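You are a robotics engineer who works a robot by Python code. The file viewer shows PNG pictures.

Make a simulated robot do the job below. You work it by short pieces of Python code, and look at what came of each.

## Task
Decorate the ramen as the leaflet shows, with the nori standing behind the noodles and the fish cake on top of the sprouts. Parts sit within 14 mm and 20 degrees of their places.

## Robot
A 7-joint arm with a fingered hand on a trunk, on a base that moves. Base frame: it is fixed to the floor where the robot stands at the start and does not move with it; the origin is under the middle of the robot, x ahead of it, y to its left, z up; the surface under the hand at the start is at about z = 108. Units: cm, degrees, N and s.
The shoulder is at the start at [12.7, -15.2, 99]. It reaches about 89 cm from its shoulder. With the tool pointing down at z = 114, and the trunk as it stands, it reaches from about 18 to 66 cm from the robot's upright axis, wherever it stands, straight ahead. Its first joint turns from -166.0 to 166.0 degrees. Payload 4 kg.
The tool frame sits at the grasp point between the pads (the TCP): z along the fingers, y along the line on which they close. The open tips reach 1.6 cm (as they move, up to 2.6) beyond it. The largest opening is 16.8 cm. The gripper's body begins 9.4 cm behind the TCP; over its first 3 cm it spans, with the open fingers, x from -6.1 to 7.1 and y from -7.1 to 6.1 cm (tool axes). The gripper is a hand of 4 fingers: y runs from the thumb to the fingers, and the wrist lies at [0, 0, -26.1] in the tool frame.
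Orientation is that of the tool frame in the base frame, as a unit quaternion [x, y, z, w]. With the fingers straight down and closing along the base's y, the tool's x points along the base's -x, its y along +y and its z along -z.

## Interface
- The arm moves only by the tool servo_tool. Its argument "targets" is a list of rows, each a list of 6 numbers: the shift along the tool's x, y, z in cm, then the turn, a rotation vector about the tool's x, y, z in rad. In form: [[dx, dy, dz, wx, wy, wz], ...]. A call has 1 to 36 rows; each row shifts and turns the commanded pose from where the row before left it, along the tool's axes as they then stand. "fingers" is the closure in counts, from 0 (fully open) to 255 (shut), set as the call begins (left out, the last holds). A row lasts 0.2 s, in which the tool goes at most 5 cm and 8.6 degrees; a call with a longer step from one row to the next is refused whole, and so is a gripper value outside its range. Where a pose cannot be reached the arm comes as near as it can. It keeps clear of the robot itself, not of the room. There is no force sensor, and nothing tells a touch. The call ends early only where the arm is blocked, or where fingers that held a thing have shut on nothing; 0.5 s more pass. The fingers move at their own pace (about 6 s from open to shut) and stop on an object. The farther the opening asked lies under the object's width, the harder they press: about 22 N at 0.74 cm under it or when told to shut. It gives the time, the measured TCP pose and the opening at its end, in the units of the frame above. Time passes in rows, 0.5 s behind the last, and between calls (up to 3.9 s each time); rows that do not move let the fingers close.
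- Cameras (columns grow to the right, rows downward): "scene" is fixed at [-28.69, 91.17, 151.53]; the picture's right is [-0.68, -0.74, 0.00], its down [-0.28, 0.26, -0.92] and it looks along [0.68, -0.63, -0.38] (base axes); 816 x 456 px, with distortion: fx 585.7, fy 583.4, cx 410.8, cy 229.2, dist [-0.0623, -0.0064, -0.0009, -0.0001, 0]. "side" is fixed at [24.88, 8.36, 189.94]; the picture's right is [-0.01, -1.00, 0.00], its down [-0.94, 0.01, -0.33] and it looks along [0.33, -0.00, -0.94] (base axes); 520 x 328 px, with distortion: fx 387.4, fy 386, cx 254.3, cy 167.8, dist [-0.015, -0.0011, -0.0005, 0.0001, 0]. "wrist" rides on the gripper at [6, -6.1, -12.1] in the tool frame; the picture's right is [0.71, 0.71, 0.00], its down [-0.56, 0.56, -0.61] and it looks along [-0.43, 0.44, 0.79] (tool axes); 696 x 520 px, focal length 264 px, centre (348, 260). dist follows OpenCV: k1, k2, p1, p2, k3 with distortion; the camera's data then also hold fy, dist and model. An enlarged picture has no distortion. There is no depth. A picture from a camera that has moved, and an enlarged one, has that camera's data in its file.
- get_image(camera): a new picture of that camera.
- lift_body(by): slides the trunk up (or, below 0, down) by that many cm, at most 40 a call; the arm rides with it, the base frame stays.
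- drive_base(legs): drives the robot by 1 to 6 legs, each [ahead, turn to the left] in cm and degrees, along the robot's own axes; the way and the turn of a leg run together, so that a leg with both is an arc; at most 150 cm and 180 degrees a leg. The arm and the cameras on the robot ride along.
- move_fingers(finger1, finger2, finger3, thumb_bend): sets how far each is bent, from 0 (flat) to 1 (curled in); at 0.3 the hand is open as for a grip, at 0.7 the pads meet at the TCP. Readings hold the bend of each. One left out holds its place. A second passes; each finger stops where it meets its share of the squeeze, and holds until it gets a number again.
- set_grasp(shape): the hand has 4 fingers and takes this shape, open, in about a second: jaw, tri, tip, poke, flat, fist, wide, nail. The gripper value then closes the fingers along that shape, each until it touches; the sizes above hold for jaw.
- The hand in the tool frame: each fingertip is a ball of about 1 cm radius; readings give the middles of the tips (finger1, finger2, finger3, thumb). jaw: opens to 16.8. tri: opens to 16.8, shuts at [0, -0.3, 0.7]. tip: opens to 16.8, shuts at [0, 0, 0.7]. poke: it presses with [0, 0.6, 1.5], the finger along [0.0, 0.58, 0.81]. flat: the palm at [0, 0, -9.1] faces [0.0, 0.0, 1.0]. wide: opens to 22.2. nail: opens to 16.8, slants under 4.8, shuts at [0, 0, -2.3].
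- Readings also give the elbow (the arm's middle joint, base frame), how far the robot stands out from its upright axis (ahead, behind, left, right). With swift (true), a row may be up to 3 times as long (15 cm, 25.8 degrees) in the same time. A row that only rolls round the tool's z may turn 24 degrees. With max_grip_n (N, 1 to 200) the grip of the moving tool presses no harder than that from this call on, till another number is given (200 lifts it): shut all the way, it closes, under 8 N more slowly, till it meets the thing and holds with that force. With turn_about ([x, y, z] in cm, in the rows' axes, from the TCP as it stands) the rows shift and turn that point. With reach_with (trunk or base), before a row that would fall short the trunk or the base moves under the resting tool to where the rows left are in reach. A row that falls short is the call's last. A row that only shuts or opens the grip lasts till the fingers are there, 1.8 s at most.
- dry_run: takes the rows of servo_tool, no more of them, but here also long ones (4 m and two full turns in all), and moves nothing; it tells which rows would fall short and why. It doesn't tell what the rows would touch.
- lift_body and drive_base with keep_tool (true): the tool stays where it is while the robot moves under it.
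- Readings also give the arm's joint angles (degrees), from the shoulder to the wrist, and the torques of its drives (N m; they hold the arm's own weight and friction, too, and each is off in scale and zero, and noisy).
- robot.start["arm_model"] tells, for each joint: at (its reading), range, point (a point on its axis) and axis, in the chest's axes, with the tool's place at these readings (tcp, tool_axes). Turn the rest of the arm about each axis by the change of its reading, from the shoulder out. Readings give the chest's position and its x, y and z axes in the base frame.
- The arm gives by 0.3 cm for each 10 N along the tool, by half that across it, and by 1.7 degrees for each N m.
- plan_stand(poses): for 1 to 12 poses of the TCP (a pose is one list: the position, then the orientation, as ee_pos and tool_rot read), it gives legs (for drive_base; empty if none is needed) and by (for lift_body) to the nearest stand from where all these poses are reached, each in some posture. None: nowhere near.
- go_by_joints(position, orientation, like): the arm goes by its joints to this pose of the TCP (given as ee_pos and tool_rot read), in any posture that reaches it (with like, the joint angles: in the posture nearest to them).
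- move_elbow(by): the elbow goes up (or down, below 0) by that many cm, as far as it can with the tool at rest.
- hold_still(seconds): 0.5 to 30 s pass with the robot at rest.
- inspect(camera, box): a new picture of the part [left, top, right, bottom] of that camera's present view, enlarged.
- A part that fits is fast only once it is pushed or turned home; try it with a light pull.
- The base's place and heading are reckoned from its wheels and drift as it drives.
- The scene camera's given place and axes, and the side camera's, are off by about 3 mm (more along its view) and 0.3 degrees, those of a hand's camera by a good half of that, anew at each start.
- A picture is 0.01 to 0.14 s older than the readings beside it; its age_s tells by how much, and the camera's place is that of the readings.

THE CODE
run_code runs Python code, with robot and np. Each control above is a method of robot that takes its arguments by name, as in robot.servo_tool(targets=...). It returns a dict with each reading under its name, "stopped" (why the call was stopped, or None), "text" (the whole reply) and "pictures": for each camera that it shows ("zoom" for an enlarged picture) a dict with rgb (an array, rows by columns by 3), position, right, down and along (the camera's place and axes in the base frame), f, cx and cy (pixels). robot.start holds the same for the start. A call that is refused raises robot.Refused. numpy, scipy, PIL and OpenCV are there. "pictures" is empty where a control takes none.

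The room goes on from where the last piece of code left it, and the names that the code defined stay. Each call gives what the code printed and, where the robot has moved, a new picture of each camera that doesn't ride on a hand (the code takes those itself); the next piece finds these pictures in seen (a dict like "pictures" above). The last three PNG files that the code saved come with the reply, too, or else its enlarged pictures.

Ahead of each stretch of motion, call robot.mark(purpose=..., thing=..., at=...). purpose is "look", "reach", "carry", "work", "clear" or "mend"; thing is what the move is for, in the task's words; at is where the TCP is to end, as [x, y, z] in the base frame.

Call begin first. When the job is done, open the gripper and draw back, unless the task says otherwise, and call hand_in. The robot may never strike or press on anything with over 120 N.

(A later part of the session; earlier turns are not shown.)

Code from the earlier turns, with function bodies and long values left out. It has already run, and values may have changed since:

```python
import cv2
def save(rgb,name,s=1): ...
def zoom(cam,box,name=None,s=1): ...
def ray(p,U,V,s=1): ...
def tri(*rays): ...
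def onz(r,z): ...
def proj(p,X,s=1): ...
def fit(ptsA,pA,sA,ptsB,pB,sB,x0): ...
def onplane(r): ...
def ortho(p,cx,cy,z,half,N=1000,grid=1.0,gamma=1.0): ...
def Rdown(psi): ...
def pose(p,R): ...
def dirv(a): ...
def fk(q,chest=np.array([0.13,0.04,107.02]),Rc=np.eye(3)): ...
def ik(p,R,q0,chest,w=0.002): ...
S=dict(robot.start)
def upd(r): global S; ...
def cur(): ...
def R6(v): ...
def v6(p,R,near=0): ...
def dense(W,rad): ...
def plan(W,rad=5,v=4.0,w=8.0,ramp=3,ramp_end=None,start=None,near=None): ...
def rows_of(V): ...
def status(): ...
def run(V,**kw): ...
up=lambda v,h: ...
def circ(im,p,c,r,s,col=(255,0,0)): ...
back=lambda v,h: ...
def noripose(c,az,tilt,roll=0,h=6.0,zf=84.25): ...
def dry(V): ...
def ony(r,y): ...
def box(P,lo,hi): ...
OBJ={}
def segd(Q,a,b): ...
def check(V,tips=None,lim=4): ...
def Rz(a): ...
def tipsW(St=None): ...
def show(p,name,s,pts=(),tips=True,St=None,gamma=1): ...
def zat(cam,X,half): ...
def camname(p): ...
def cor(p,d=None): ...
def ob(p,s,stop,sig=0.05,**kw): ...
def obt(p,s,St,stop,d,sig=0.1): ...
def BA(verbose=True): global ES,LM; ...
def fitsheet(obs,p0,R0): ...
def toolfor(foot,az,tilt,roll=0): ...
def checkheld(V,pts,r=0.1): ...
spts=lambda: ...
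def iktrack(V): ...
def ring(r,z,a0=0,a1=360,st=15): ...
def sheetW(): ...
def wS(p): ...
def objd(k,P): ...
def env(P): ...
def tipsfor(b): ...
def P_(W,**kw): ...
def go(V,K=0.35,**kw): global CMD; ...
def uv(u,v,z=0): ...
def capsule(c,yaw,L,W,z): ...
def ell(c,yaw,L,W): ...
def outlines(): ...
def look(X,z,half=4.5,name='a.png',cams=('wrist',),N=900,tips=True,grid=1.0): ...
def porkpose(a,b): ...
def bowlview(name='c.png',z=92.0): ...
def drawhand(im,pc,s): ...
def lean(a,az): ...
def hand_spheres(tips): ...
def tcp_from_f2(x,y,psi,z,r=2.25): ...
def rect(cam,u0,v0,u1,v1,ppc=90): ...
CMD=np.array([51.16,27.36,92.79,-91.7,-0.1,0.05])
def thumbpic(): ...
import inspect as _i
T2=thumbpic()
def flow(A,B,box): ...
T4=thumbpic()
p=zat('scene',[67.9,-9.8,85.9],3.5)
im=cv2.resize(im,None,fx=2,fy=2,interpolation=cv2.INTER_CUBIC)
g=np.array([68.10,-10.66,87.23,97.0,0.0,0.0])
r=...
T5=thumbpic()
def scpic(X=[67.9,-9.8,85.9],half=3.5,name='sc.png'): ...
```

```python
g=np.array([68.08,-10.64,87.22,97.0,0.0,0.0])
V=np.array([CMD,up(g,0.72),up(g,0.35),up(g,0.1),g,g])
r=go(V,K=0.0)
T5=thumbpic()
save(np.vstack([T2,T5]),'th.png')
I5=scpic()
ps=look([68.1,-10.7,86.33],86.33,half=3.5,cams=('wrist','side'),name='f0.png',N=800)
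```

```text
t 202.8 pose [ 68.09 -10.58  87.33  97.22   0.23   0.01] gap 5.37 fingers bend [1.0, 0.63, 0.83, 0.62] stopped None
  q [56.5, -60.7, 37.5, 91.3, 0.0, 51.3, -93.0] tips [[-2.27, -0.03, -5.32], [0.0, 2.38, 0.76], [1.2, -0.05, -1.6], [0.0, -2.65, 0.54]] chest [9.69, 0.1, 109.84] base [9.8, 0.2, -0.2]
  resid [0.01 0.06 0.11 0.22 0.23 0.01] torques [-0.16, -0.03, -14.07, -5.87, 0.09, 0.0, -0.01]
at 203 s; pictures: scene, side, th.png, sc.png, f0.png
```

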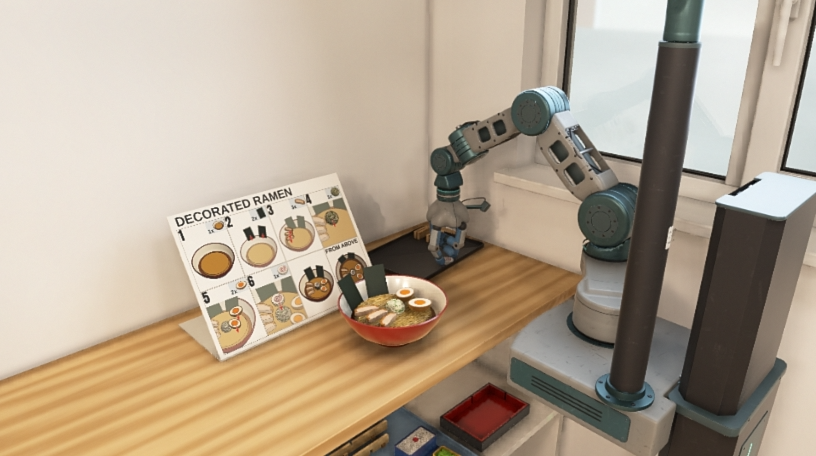

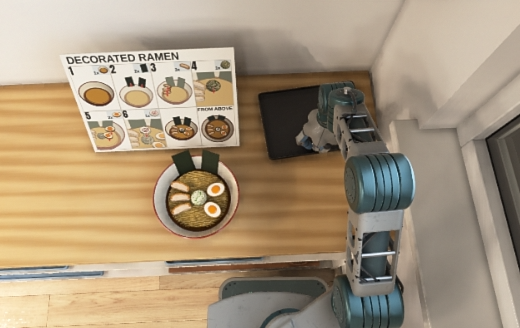

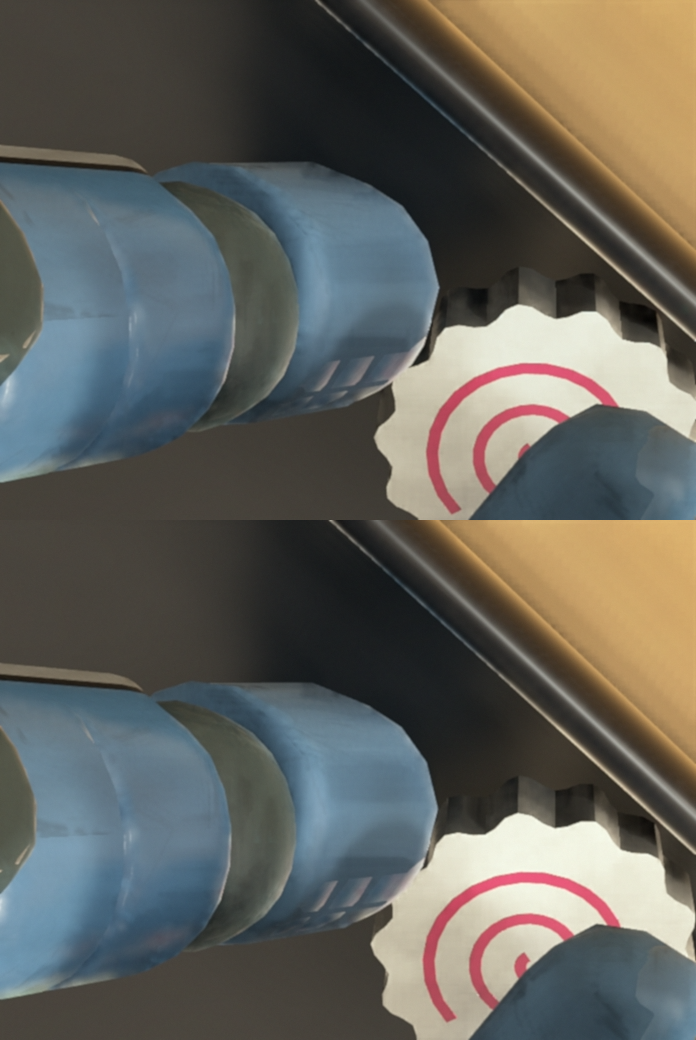

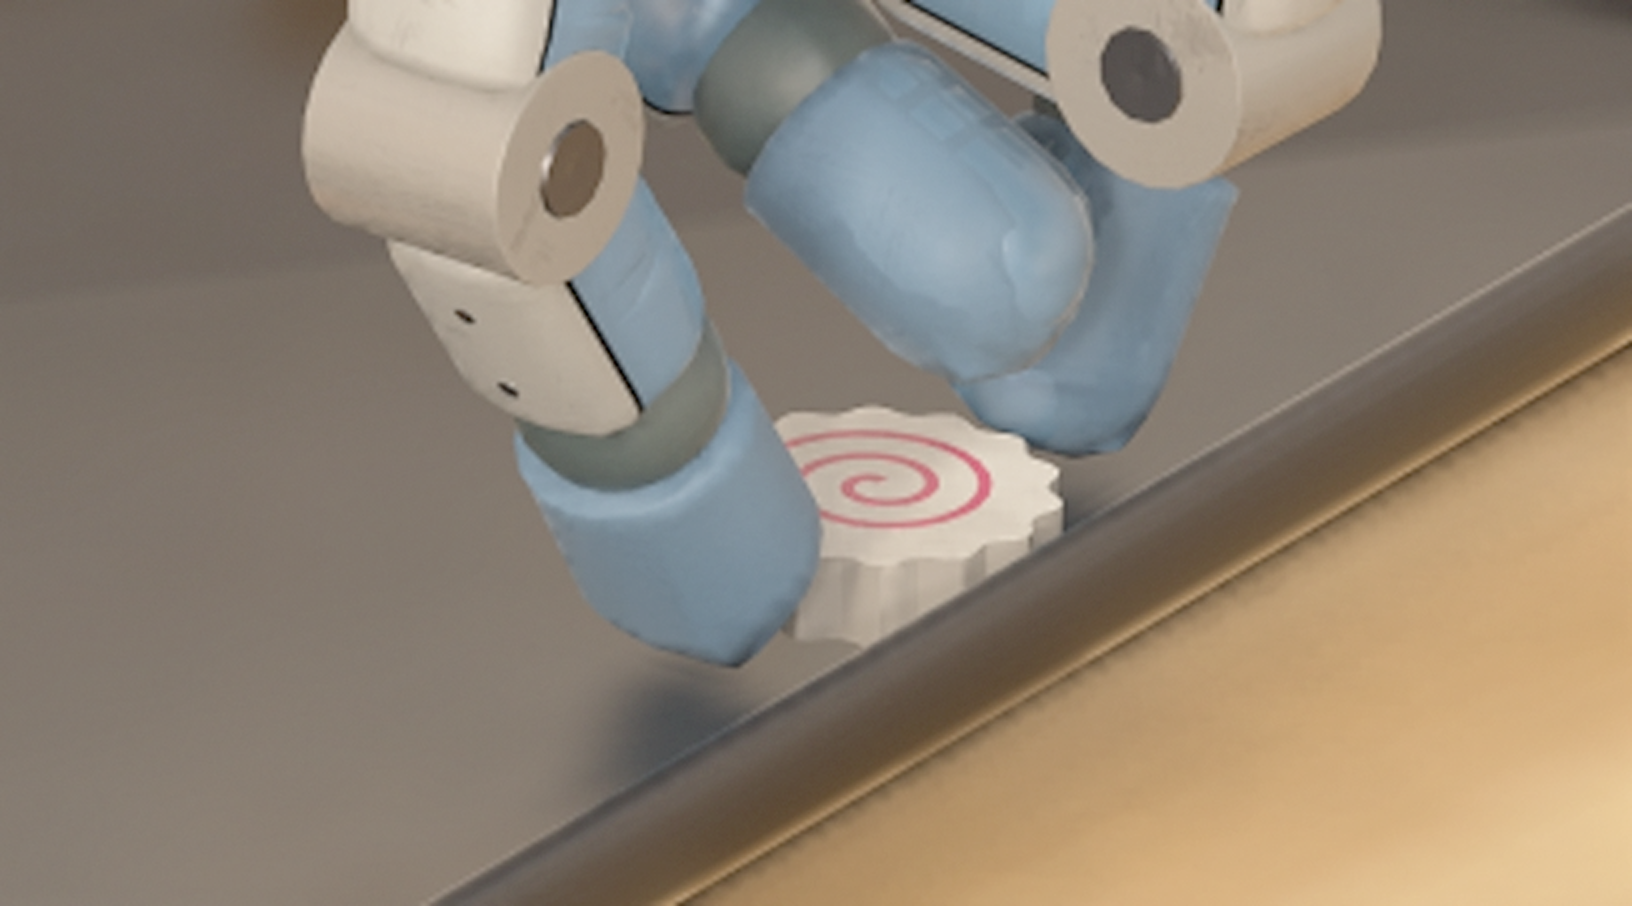

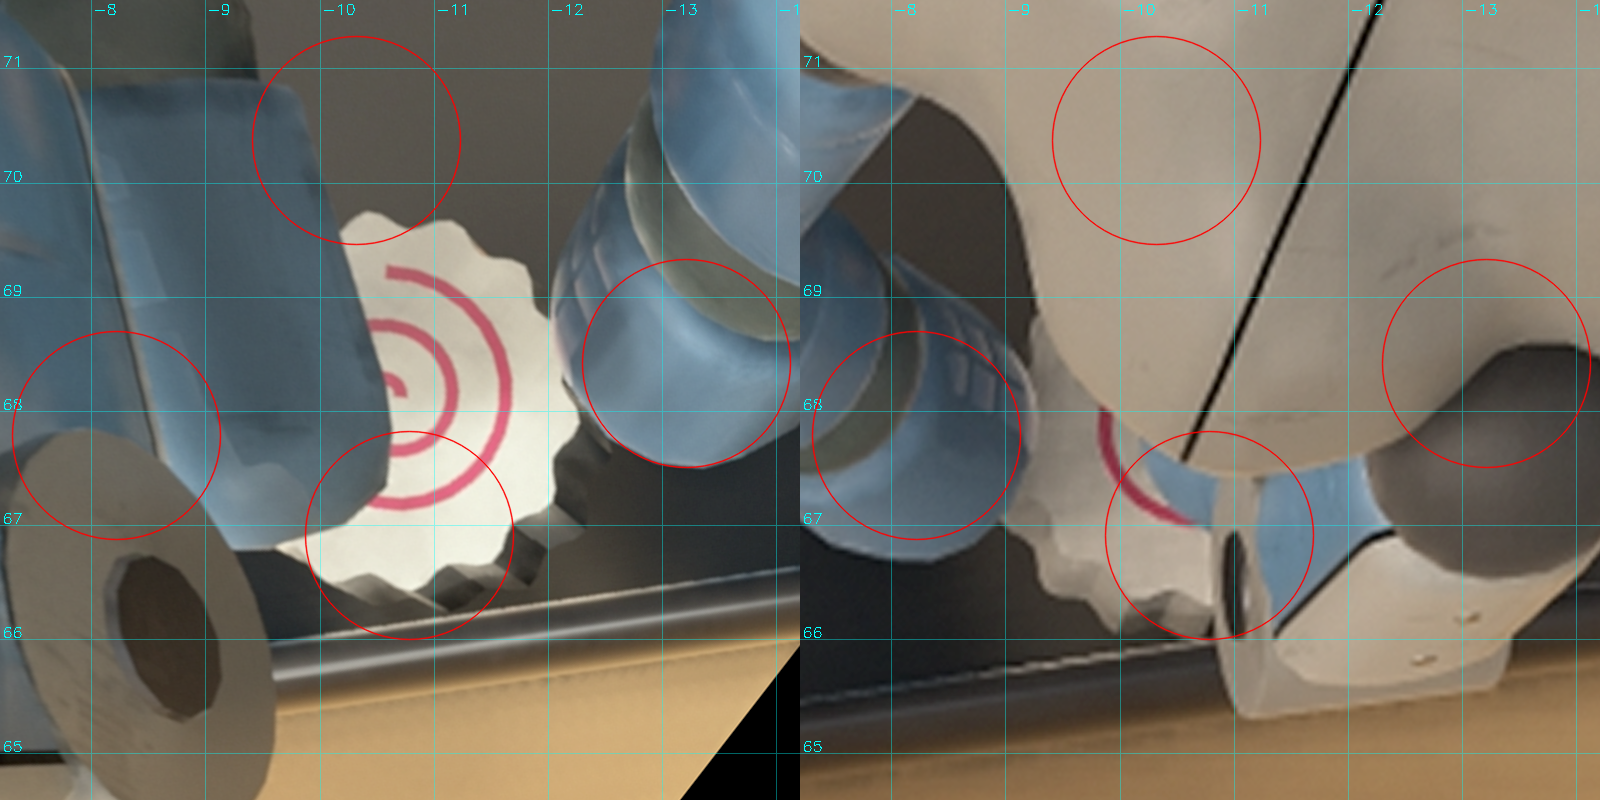

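```python
r=upd(robot.move_fingers(finger2=0.676,thumb_bend=0.672));status();print(S['joint torques'])
T6=thumbpic();I6=scpic()
r=upd(robot.hold_still(seconds=1.2));status();print(S['joint torques'])
T7=thumbpic();I7=scpic()
save(np.vstack([np.hstack([T5,T6]),np.hstack([T4,T7])]),'th.png')
save(np.hstack([I5[:800,280:1400],I6[:800,280:1400],I7[:800,280:1400]])[::2,::2],'sc3.png')
```

```text
t 204.0 pose [ 68.07 -10.62  87.48  97.22  -0.01   0.11] gap 5.41 fingers bend [1.0, 0.63, 0.83, 0.67] stopped None
  q [56.5, -60.7, 37.4, 91.2, 0.1, 51.4, -93.1] tips [[-2.27, -0.03, -5.32], [-0.06, 2.38, 0.8], [1.2, -0.05, -1.6], [0.03, -2.11, 0.89]] chest [9.68, 0.1, 109.84] base [9.8, 0.2, -0.2]
[-1.02, -0.51, -12.74, -5.3, -0.18, 0.03, -0.01]
t 205.2 pose [ 68.08 -10.61  87.52  97.22   0.01  -0.11] gap 5.07 fingers bend [1.0, 0.61, 0.83, 0.67] stopped None
  q [56.5, -60.6, 37.4, 91.2, -0.1, 51.5, -93.0] tips [[-2.27, -0.03, -5.32], [0.0, 2.82, 0.88], [1.2, -0.05, -1.6], [-0.02, -1.55, 0.72]] chest [9.67, 0.09, 109.84] base [9.8, 0.2, -0.2]
[-1.05, -0.6, -12.33, -5.02, -0.33, 0.05, 0.02]
at 205 s; pictures: scene, side, sc.png, th.png, sc3.png
```

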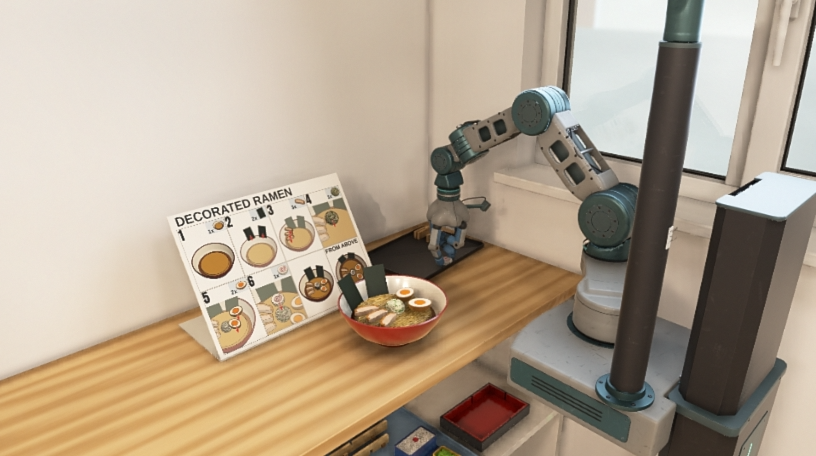

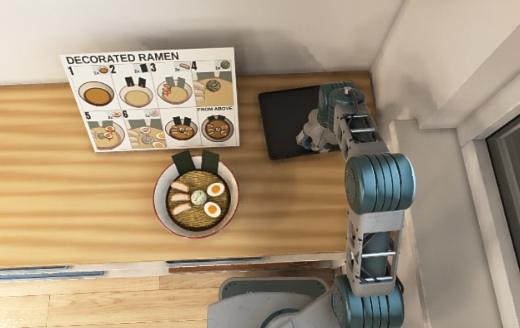

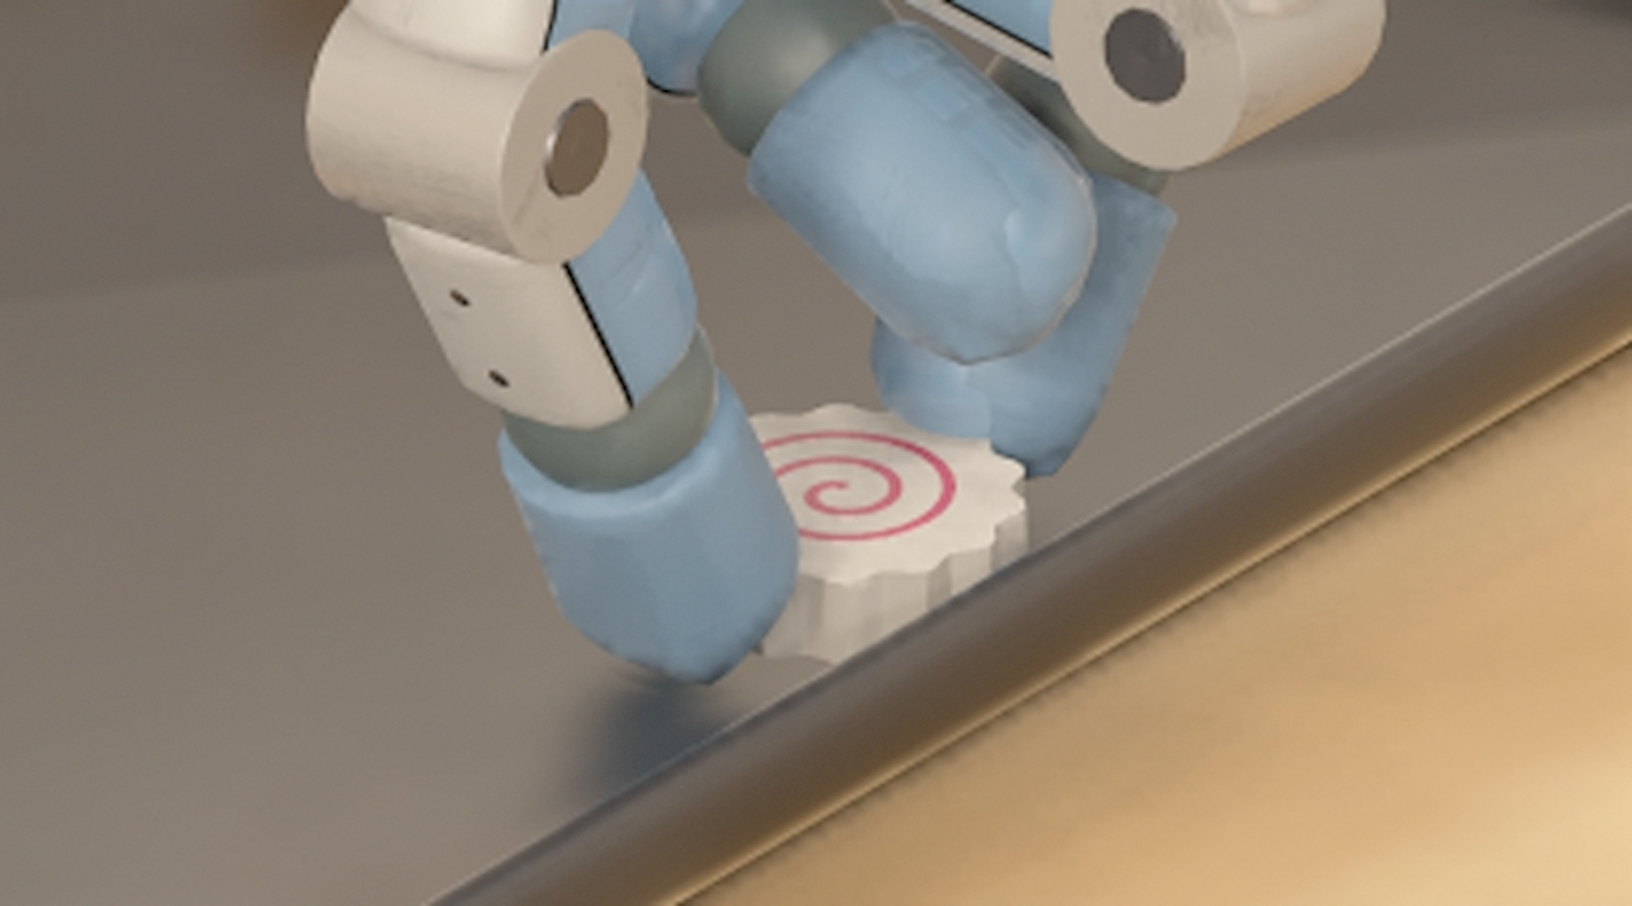

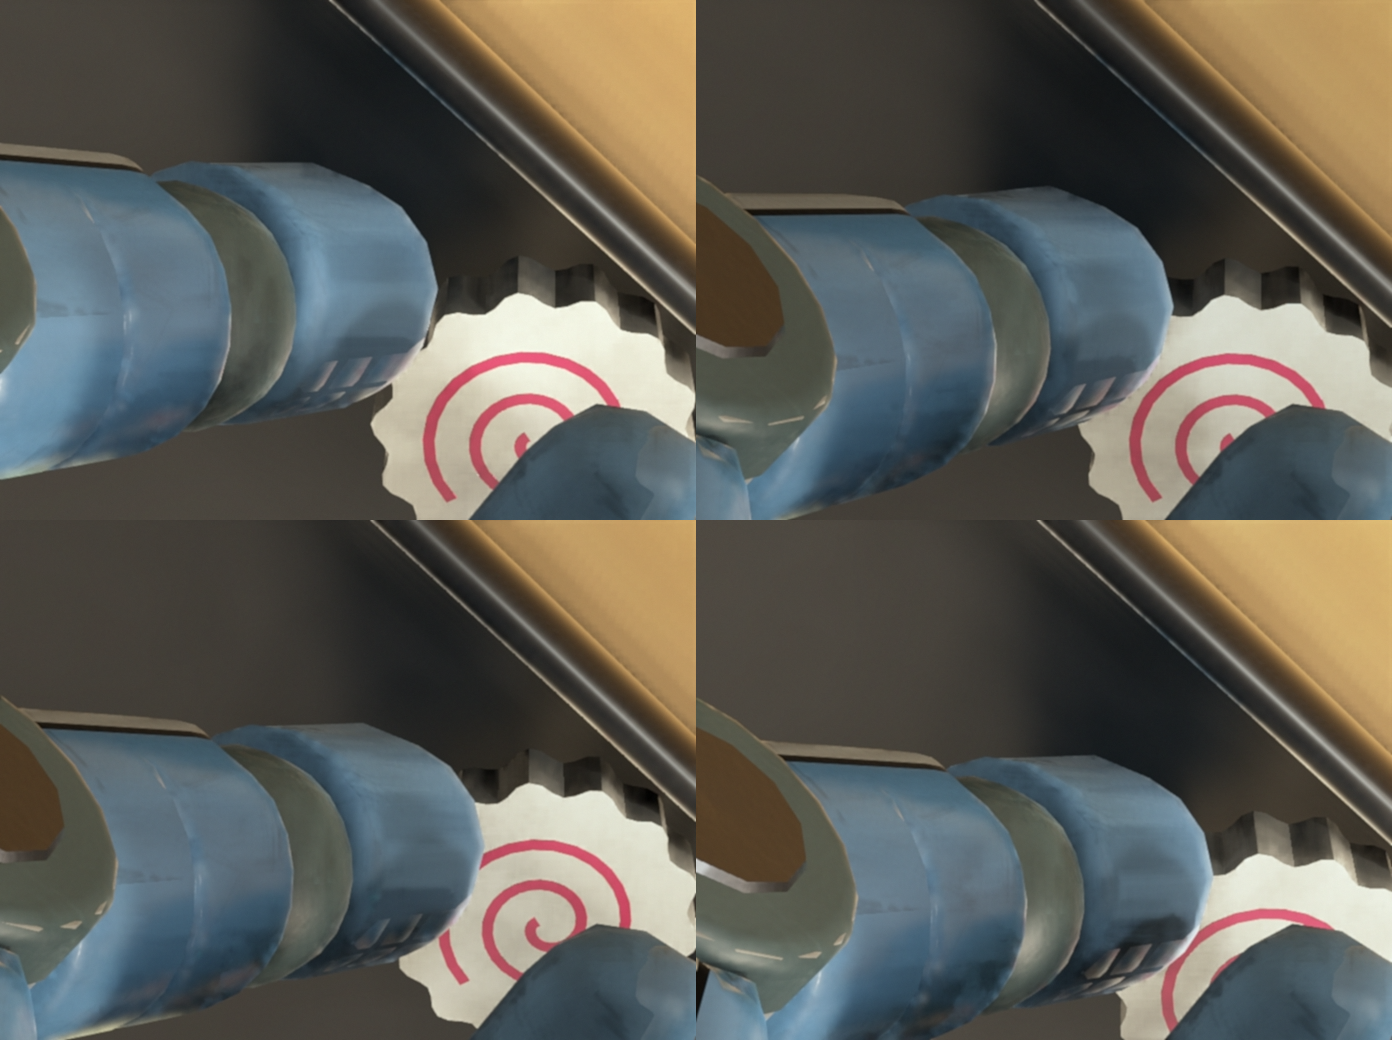

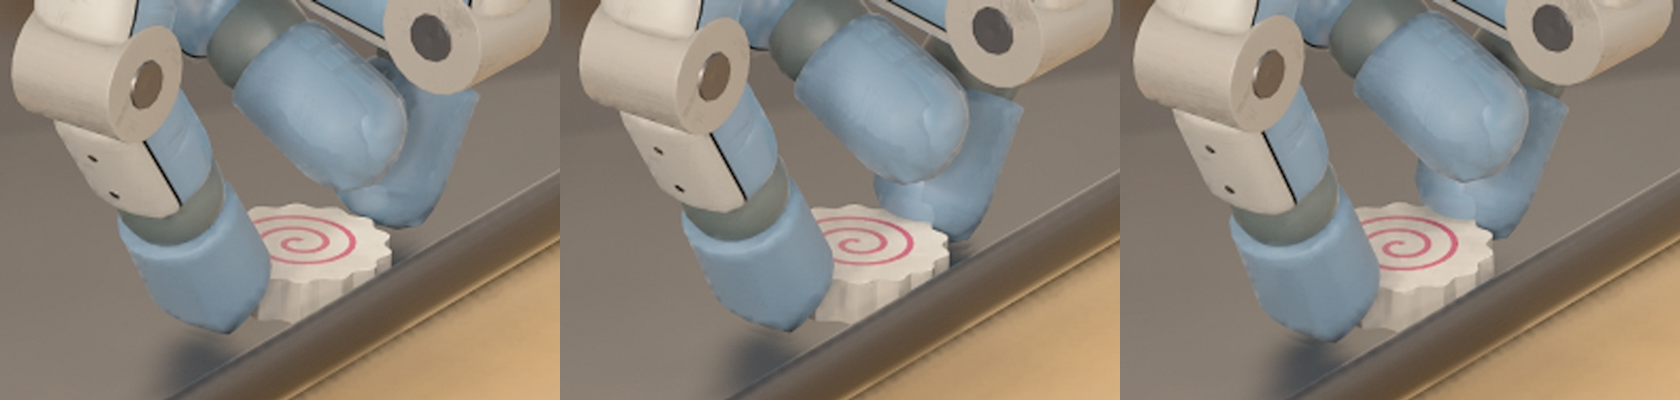

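```python
robot.mark(purpose='carry',thing='fish cake',at=[51.1,22.4,94.9])
g0=CMD.copy()
V=np.array([up(g0,h) for h in (0,0.05,0.10,0.14,0.18,0.21,0.24,0.27,0.30,0.33,0.35)])
r=go(V,K=0.0)
T8=thumbpic();I8=scpic()
save(np.hstack([T7,T8]),'th.png')
save(np.hstack([I7[:800,280:1400],I8[:800,280:1400]]),'sc3.png')
```

```text
t 207.7 pose [ 67.93 -10.6   87.64  97.22   0.11   0.01] gap 5.42 fingers bend [1.0, 0.63, 0.83, 0.67] stopped None
  q [56.5, -60.7, 37.1, 91.4, -0.1, 51.7, -93.0] tips [[-2.27, -0.03, -5.32], [-0.04, 2.4, 0.82], [1.2, -0.05, -1.6], [-0.01, -1.97, 0.91]] chest [9.7, 0.1, 109.84] base [9.8, 0.2, -0.2]
  resid [-0.15  0.04  0.07  0.22  0.11  0.01] torques [-0.27, -0.13, -13.7, -6.05, 0.22, -0.01, -0.01]
at 208 s; pictures: scene, side, sc.png, th.png
```

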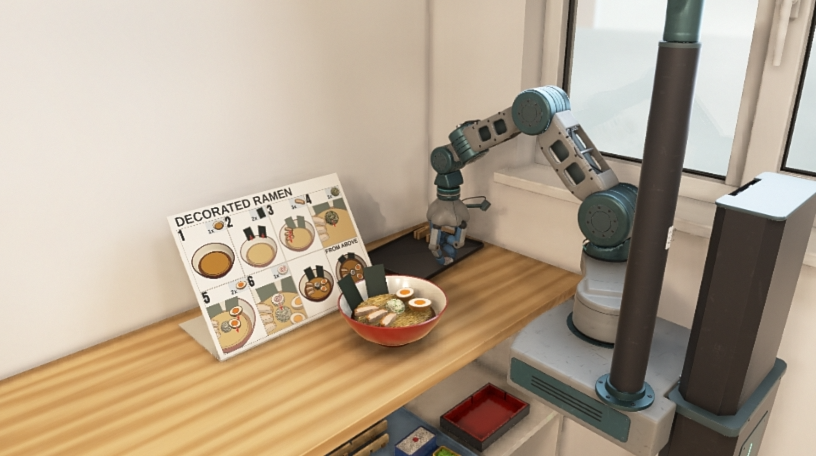

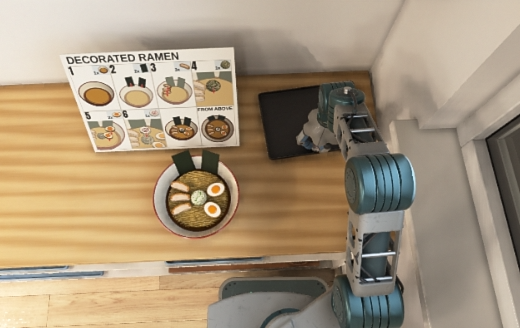

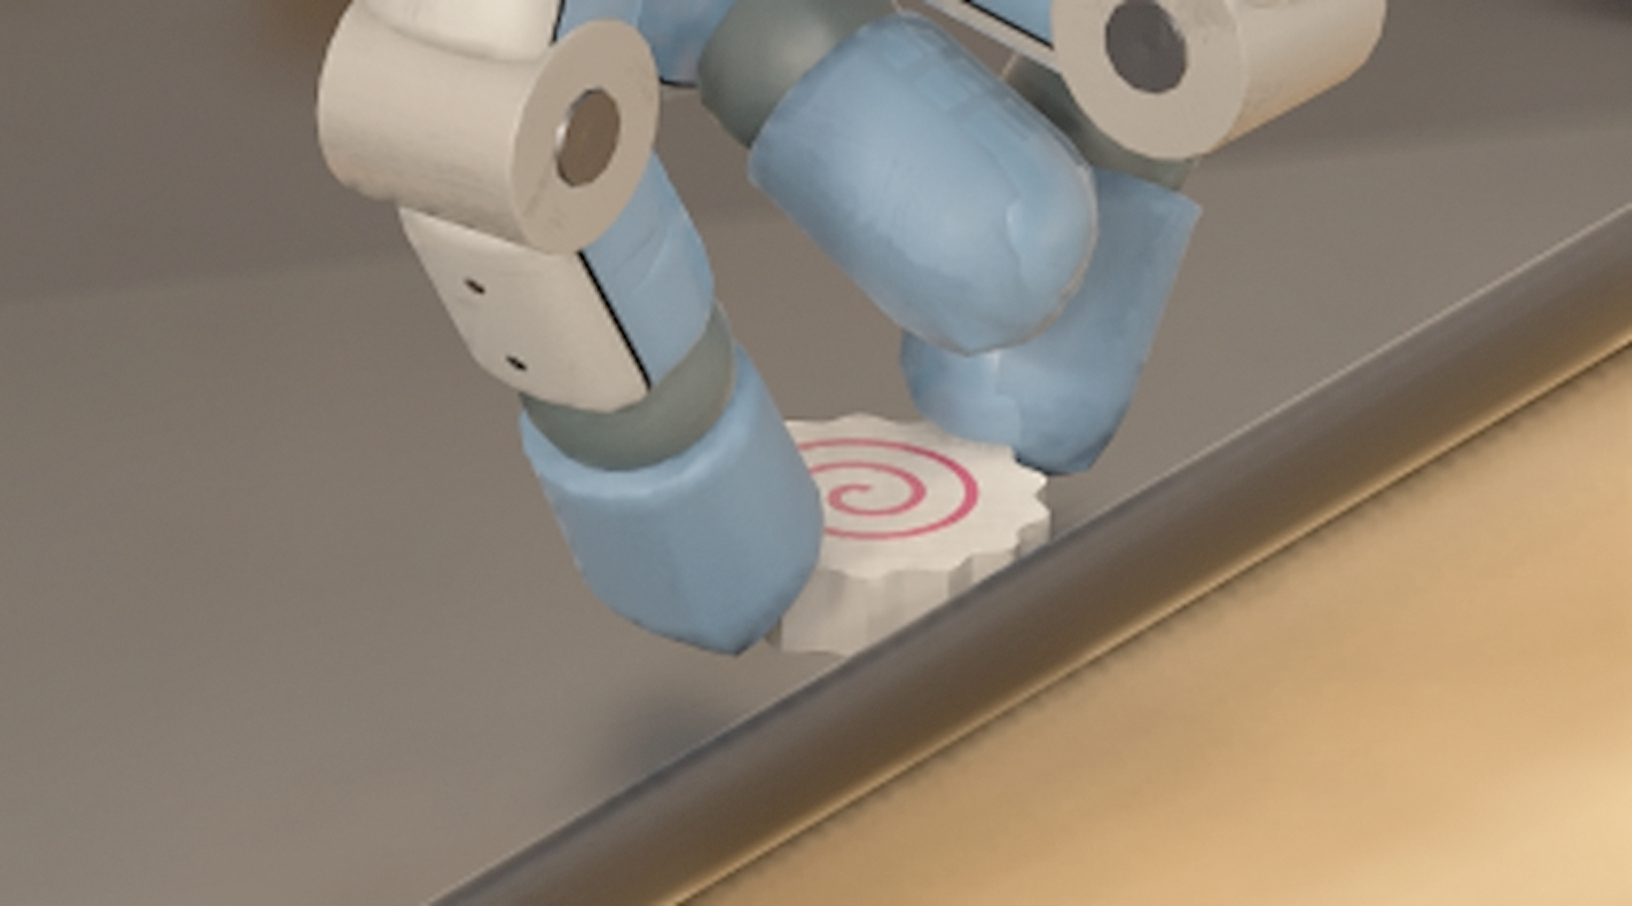

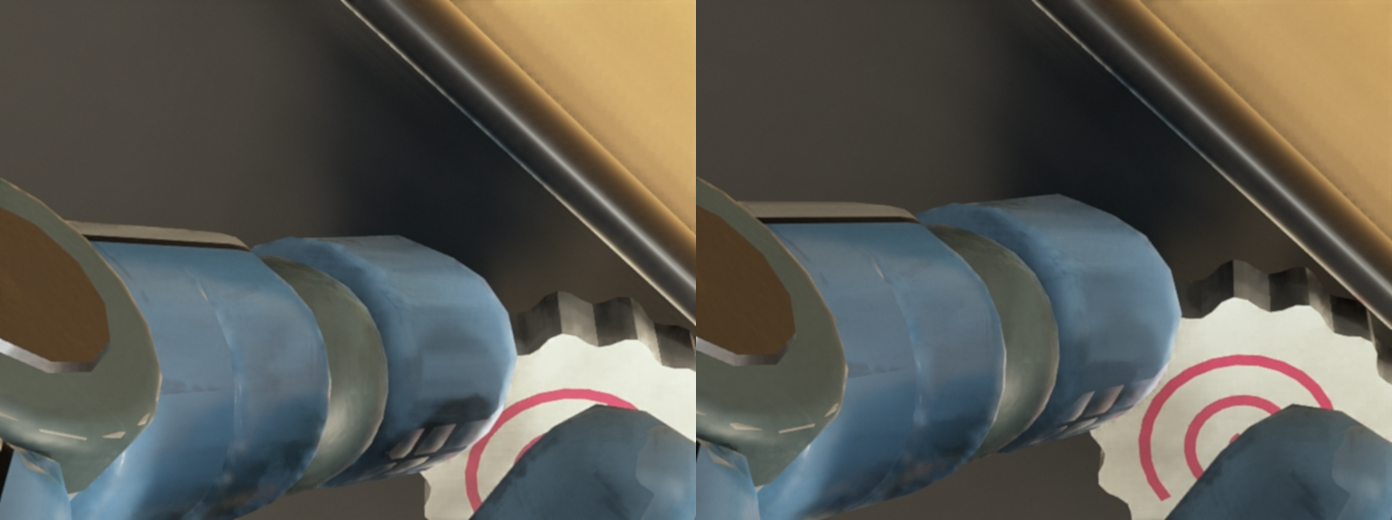

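```python
g0=CMD.copy()
V=np.array([up(g0,h) for h in (0,0.1,0.3,0.55,0.8)])
r=go(V,K=0.0)
T9=thumbpic();I9=scpic()
save(np.hstack([T8,T9]),'th.png')
```

```text
t 209.1 pose [ 68.1  -10.7   88.41  97.22   0.11   0.01] gap 5.29 fingers bend [1.0, 0.64, 0.83, 0.66] stopped None
  q [56.3, -60.4, 36.1, 91.0, 0.0, 52.9, -93.1] tips [[-2.27, -0.03, -5.32], [-0.02, 2.22, 0.7], [1.2, -0.05, -1.6], [-0.08, -1.99, 0.74]] chest [9.69, 0.1, 109.84] base [9.8, 0.2, -0.2]
  resid [ 0.02 -0.06  0.04  0.22  0.11  0.01] torques [-0.2, 0.2, -14.01, -6.26, 0.11, 0.18, -0.02]
at 209 s; pictures: scene, side, sc.png, th.png
```

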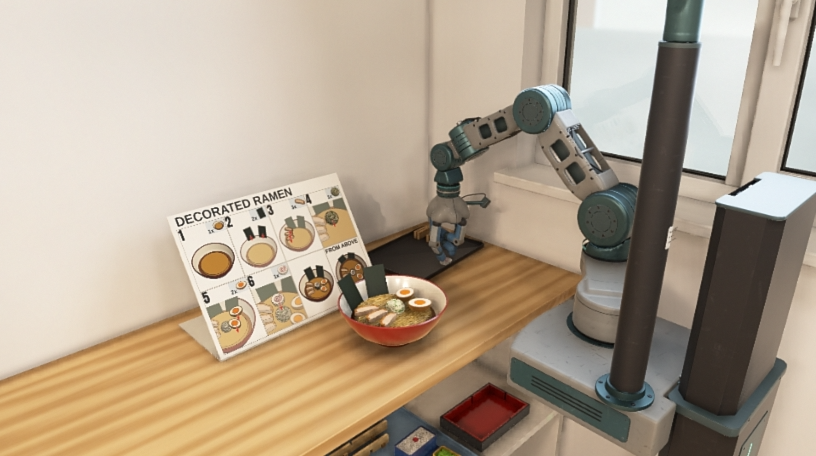

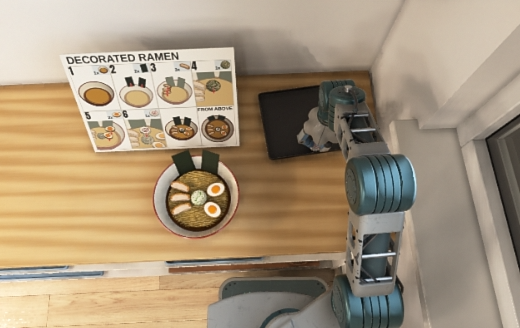

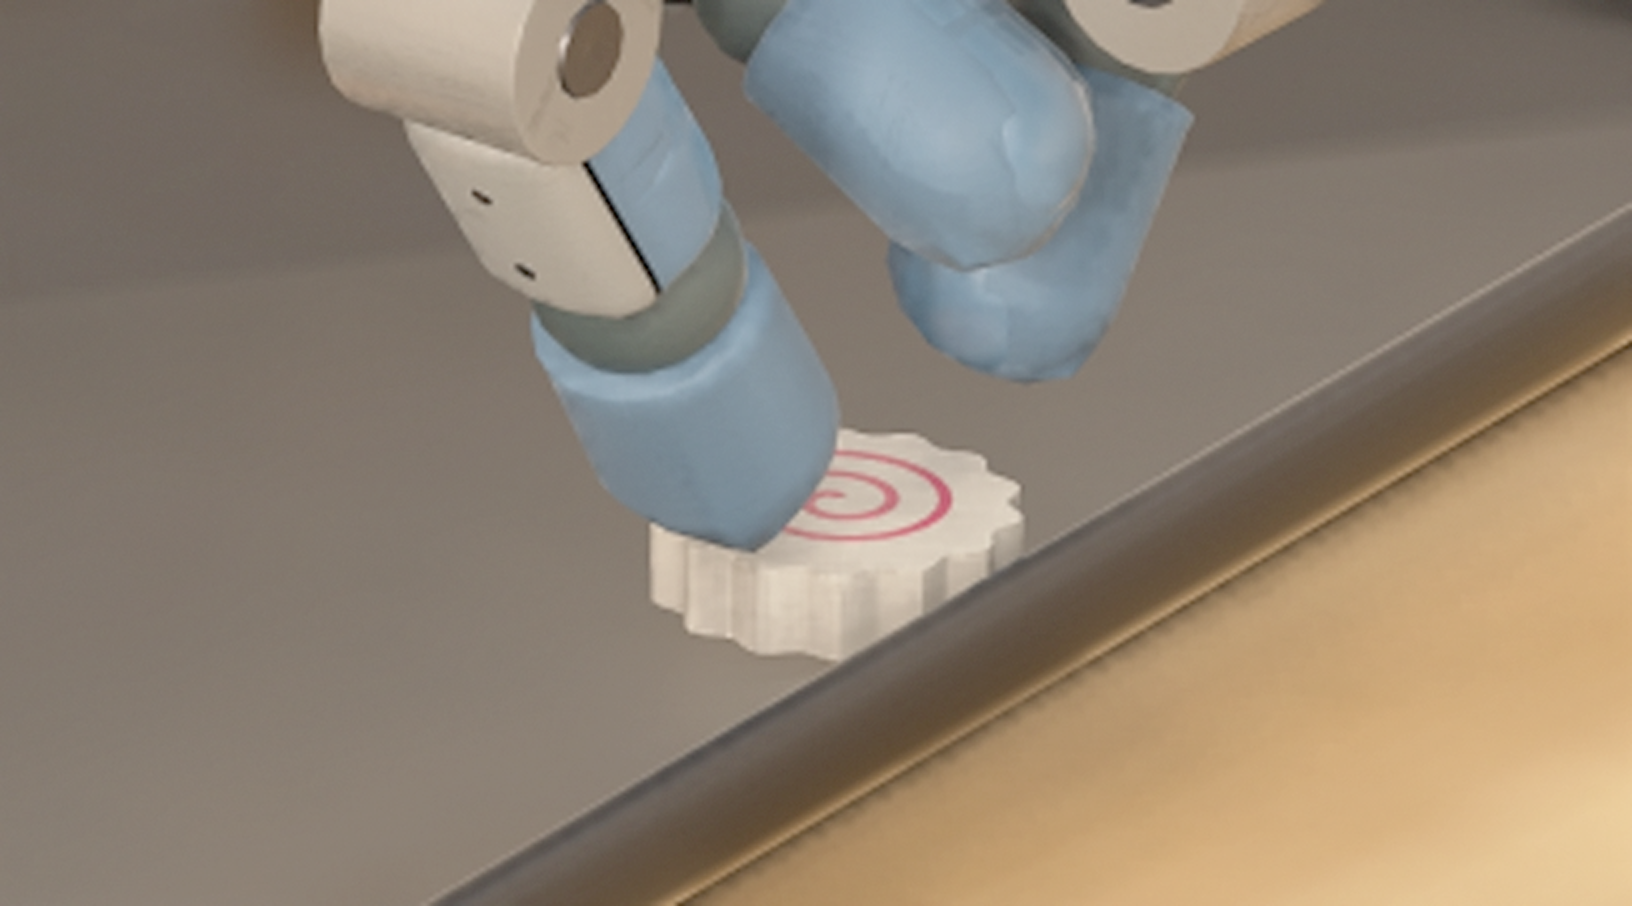

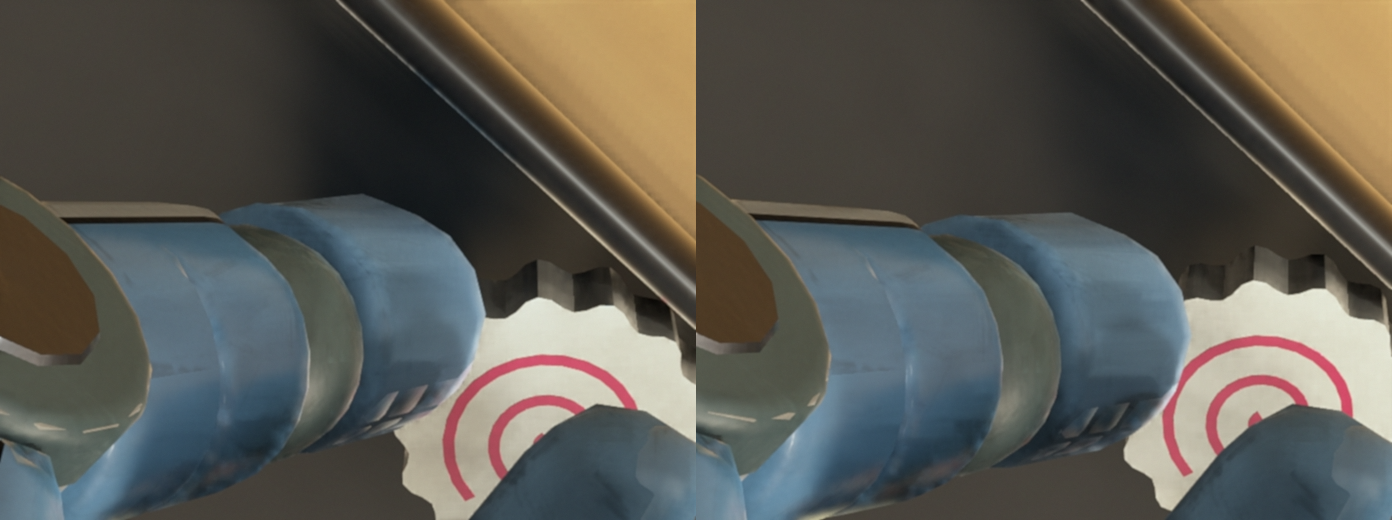

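```python
h=np.array([68.05,-10.3,90.0,97.0,0,0])
robot.mark(purpose='mend',thing='fish cake',at=[68.05,-10.3,85.0])
V=P_([h],v=1.0,ramp=2);check(V,tips=tipsfor([0.0,0.3,0.0,0.3]))
r=go(V)
r=upd(robot.set_grasp(shape='nail'));status()
r=upd(robot.servo_tool(targets=[[0]*6]*3,fingers=189,max_grip_n=200));status();print(r['text'][:500])
I10=scpic([68,-10.3,90],6,'sc.png')
p=zat('scene',[68,-10.3,92],16);save(p['rgb'],'sc2.png')
p=robot.get_image(camera='wrist')['pictures']['wrist'];save(p['rgb'],'w.png')
```

```text
clear: {'table': (1.15, 0, 11)} rows 4
t 210.3 pose [ 67.95 -10.3   90.06  97.22   0.11   0.01] gap 5.07 fingers bend [1.0, 0.64, 0.83, 0.67] stopped None
  q [55.9, -60.4, 34.0, 91.0, 0.0, 55.0, -92.7] tips [[-2.27, -0.03, -5.32], [-0.02, 2.22, 0.7], [1.2, -0.05, -1.6], [0.03, -1.63, 0.68]] chest [9.7, 0.1, 109.84] base [9.8, 0.2, -0.2]
  resid [-0.1   0.    0.06  0.22  0.11  0.01] torques [-0.97, 0.05, -13.87, -6.46, -0.02, 0.17, 0.04]
t 211.2 pose [ 67.95 -10.29  90.06  97.22   0.11   0.01] gap 16.78 nail bend [0.15, 0.31, 0.14, 0.3] stopped None
  q [55.9, -60.4, 34.0, 91.0, 0.0, 55.1, -92.7] tips [[11.28, -0.05, -0.33], [0.02, 9.2, 0.75], [-11.43, -0.02, -0.51], [0.03, -9.36, 0.67]] chest [9.69, 0.1, 109.84] base [9.8, 0.2, -0.2]
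t 213.9 pose [ 67.95 -10.29  90.06  97.22   0.11   0.01] gap 4.39 nail bend [0.04, 0.66, 0.04, 0.45] stopped None
  q [55.9, -60.4, 34.0, 91.0, 0.0, 55.0, -92.7] tips [[12.5, 0.03, -1.22], [0.05, 3.04, -2.4], [-12.35, 0.01, -1.33], [0.06, -3.14, -2.26]] chest [9.7, 0.1, 109.84] base [9.8, 0.2, -0.2]
time_s: 213.9
ee_pos: [67.95, -10.29, 90.06]
tool_rot: [-0.063, 0.998, 0.0, -0.001]
finger_gap: 4.39
shape: nail
bend: [0.04, 0.66, 0.04, 0.45]
fingertips: [[12.5, 0.03, -1.22], [0.05, 3.04, -2.4], [-12.35, 0.01, -1.33], [0.06, -3.14, -2.26]]
joint angles: [55.9, -60.4, 34.0, 91.0, 0.0, 55.0, -92.7]
joint torques: [-0.35, -0.09, -13.74, -6.3, 0.08, 0.08, -0.01]
elbow: [42.44, -12.45, 129.59]
joints allow a turn about the tool's z of: [270.0, -80.0]
trunk travel left (down, up): [-58.3, 0.7]
robo
at 214 s; pictures: scene, side, sc.png, sc2.png, w.png
```

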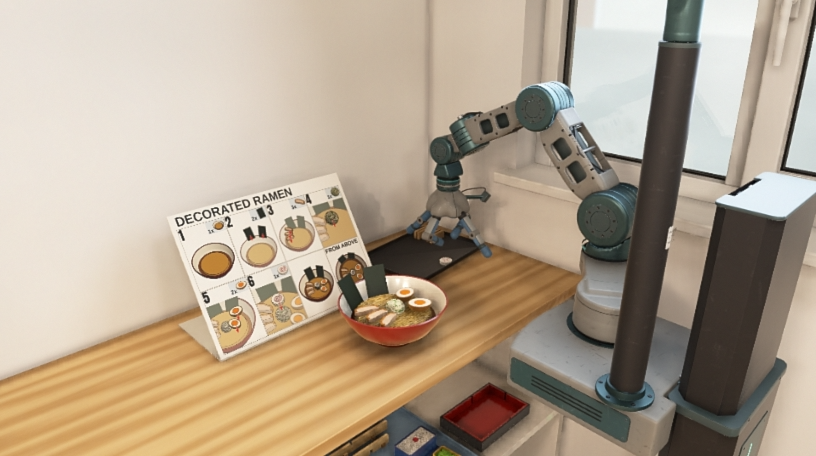

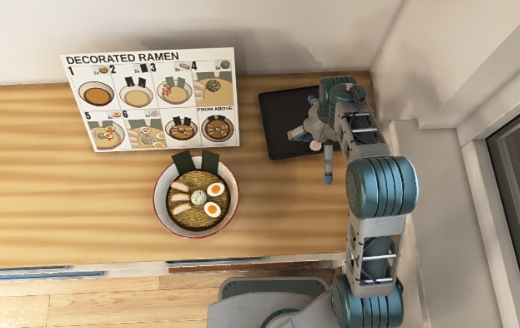

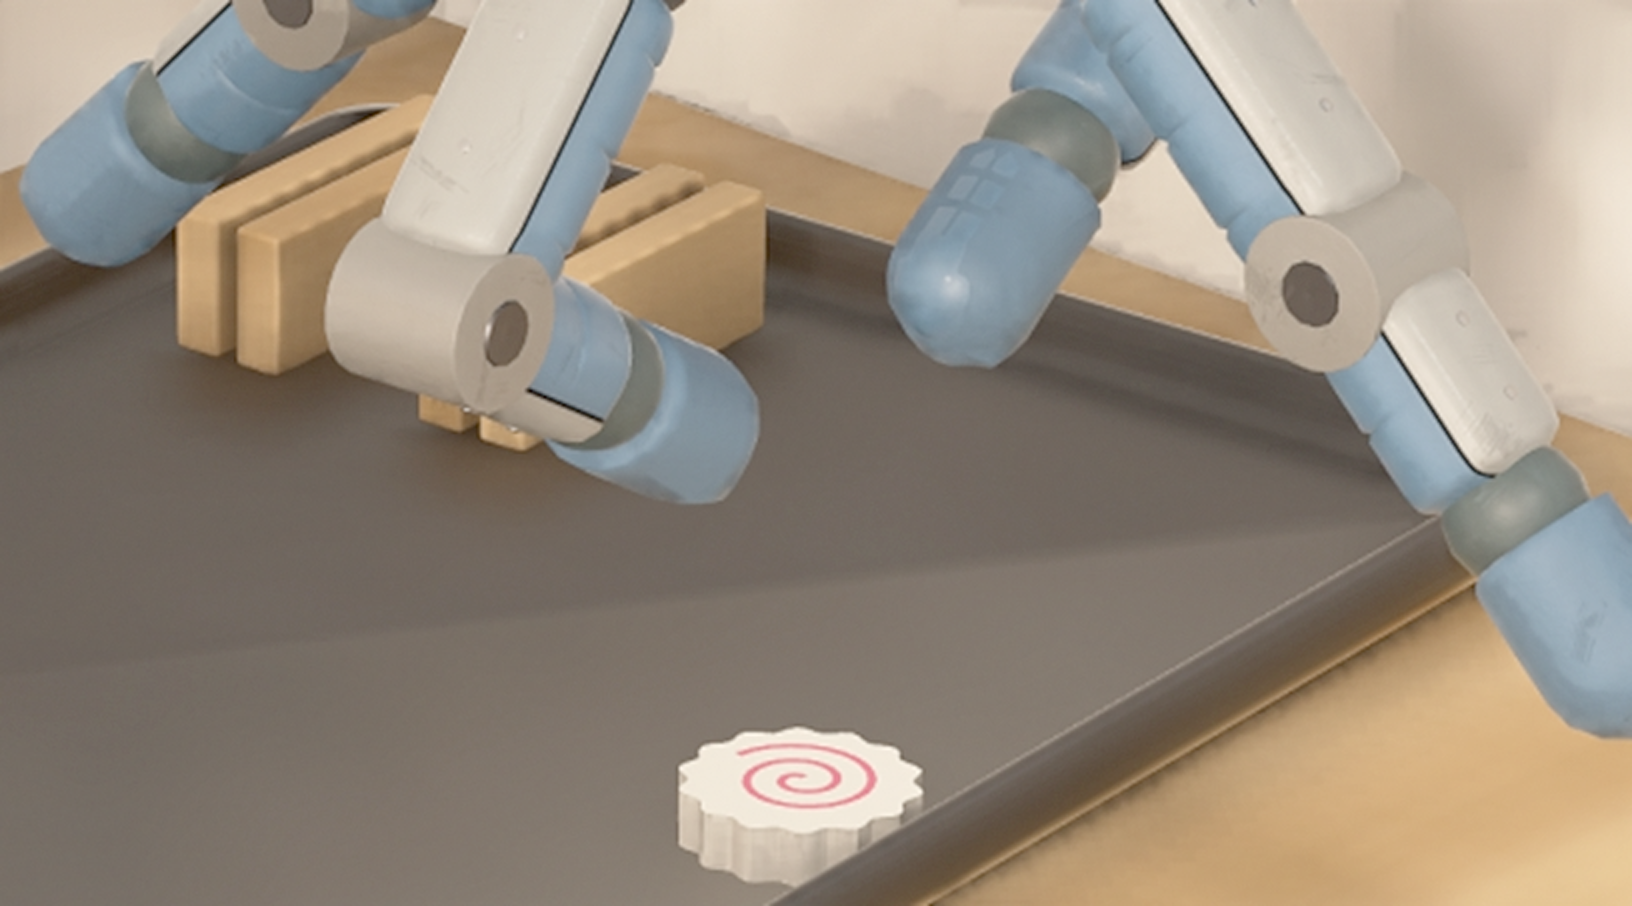

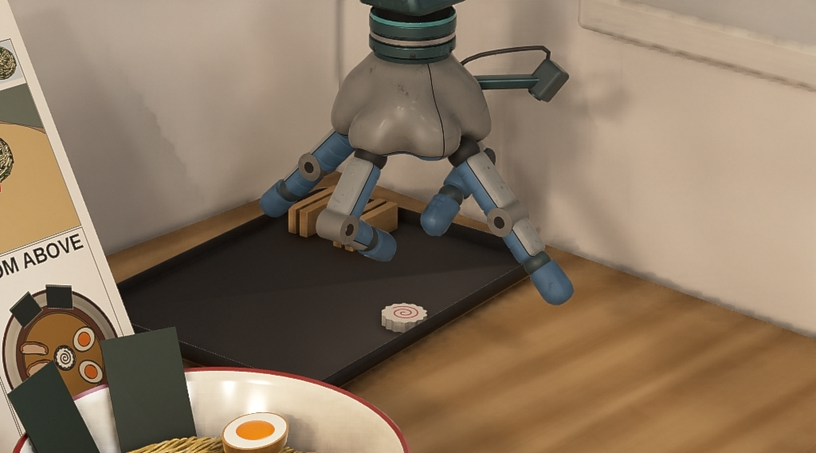

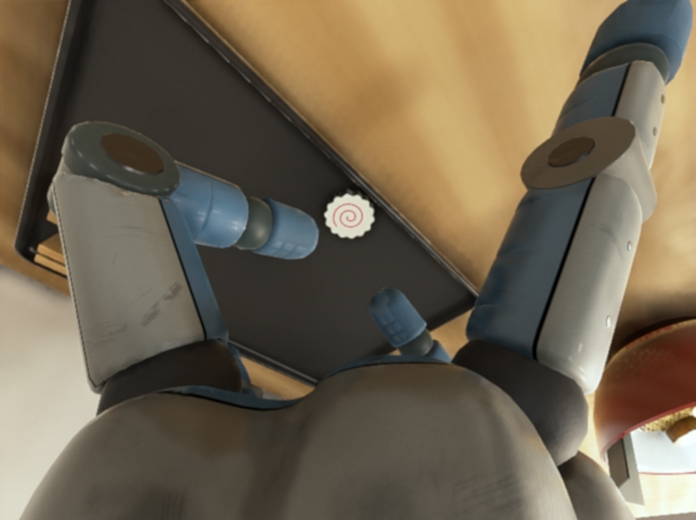

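```python
a=zoom('wrist',[250,175,380,272])['rgb'];b=zoom('wrist',[340,270,470,367])['rgb']
save(np.hstack([a,b]),'w.png')
tw=tipsW();print(tw)
p=zat('scene',(tw[1]+tw[3])/2,3.0)
im=(255*(p['rgb']/255.)**0.7).astype(np.uint8);im=cv2.resize(im,None,fx=2,fy=2,interpolation=cv2.INTER_CUBIC)
pc_=cor(p)
for t in (tw[1],tw[3]):
    u=2*proj(pc_,t)[0];rad=2*0.9*p['f']/((t-pc_['position'])@pc_['along']);cv2.circle(im,(int(u[0]),int(u[1])),int(rad),(255,0,0),1,cv2.LINE_AA)
save(im,'sc.png')
ps=look([68.0,-10.3,86.33],86.33,half=3.5,cams=('wrist','side'),name='f0.png',N=800)
print(robot.start['text'][:3000])
```

```text
[[ 55.55 -11.83  91.3 ]
 [ 67.52  -7.28  92.46]
 [ 80.2   -8.73  91.37]
 [ 68.29 -13.41  92.32]]
time_s: 0.0
ee_pos: [39.55, -25.93, 111.12]
tool_rot: [0.0, 1.0, -0.001, 0.0]
finger_gap: 16.77
shape: jaw
bend: [0.3, 0.3, 0.3, 0.3]
fingertips: [[9.31, -0.08, 0.66], [0.0, 9.28, 0.68], [-9.28, -0.08, 0.73], [0.07, -9.3, 0.78]]
joint angles: [66.2, -40.8, -6.7, 96.5, -14.4, 90.2, -101.0]
joint torques: [-0.28, -0.1, -6.24, -6.95, 0.03, 0.05, 0.01]
elbow: [13.05, -15.33, 133.39]
trunk travel left (down, up): [-55.4, 3.6]
robot x, y, heading: [0.06, -0.19, 0.1]
stands out: [50.1, 25.5, 26.7, 36.5]
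chest position: [0.13, 0.04, 107.02]
chest axes: [[1.0, 0.0, 0.0], [0.0, 1.0, 0.0], [0.0, 0.0, 1.0]]
at 214 s; pictures: w.png, sc.png, f0.png
```

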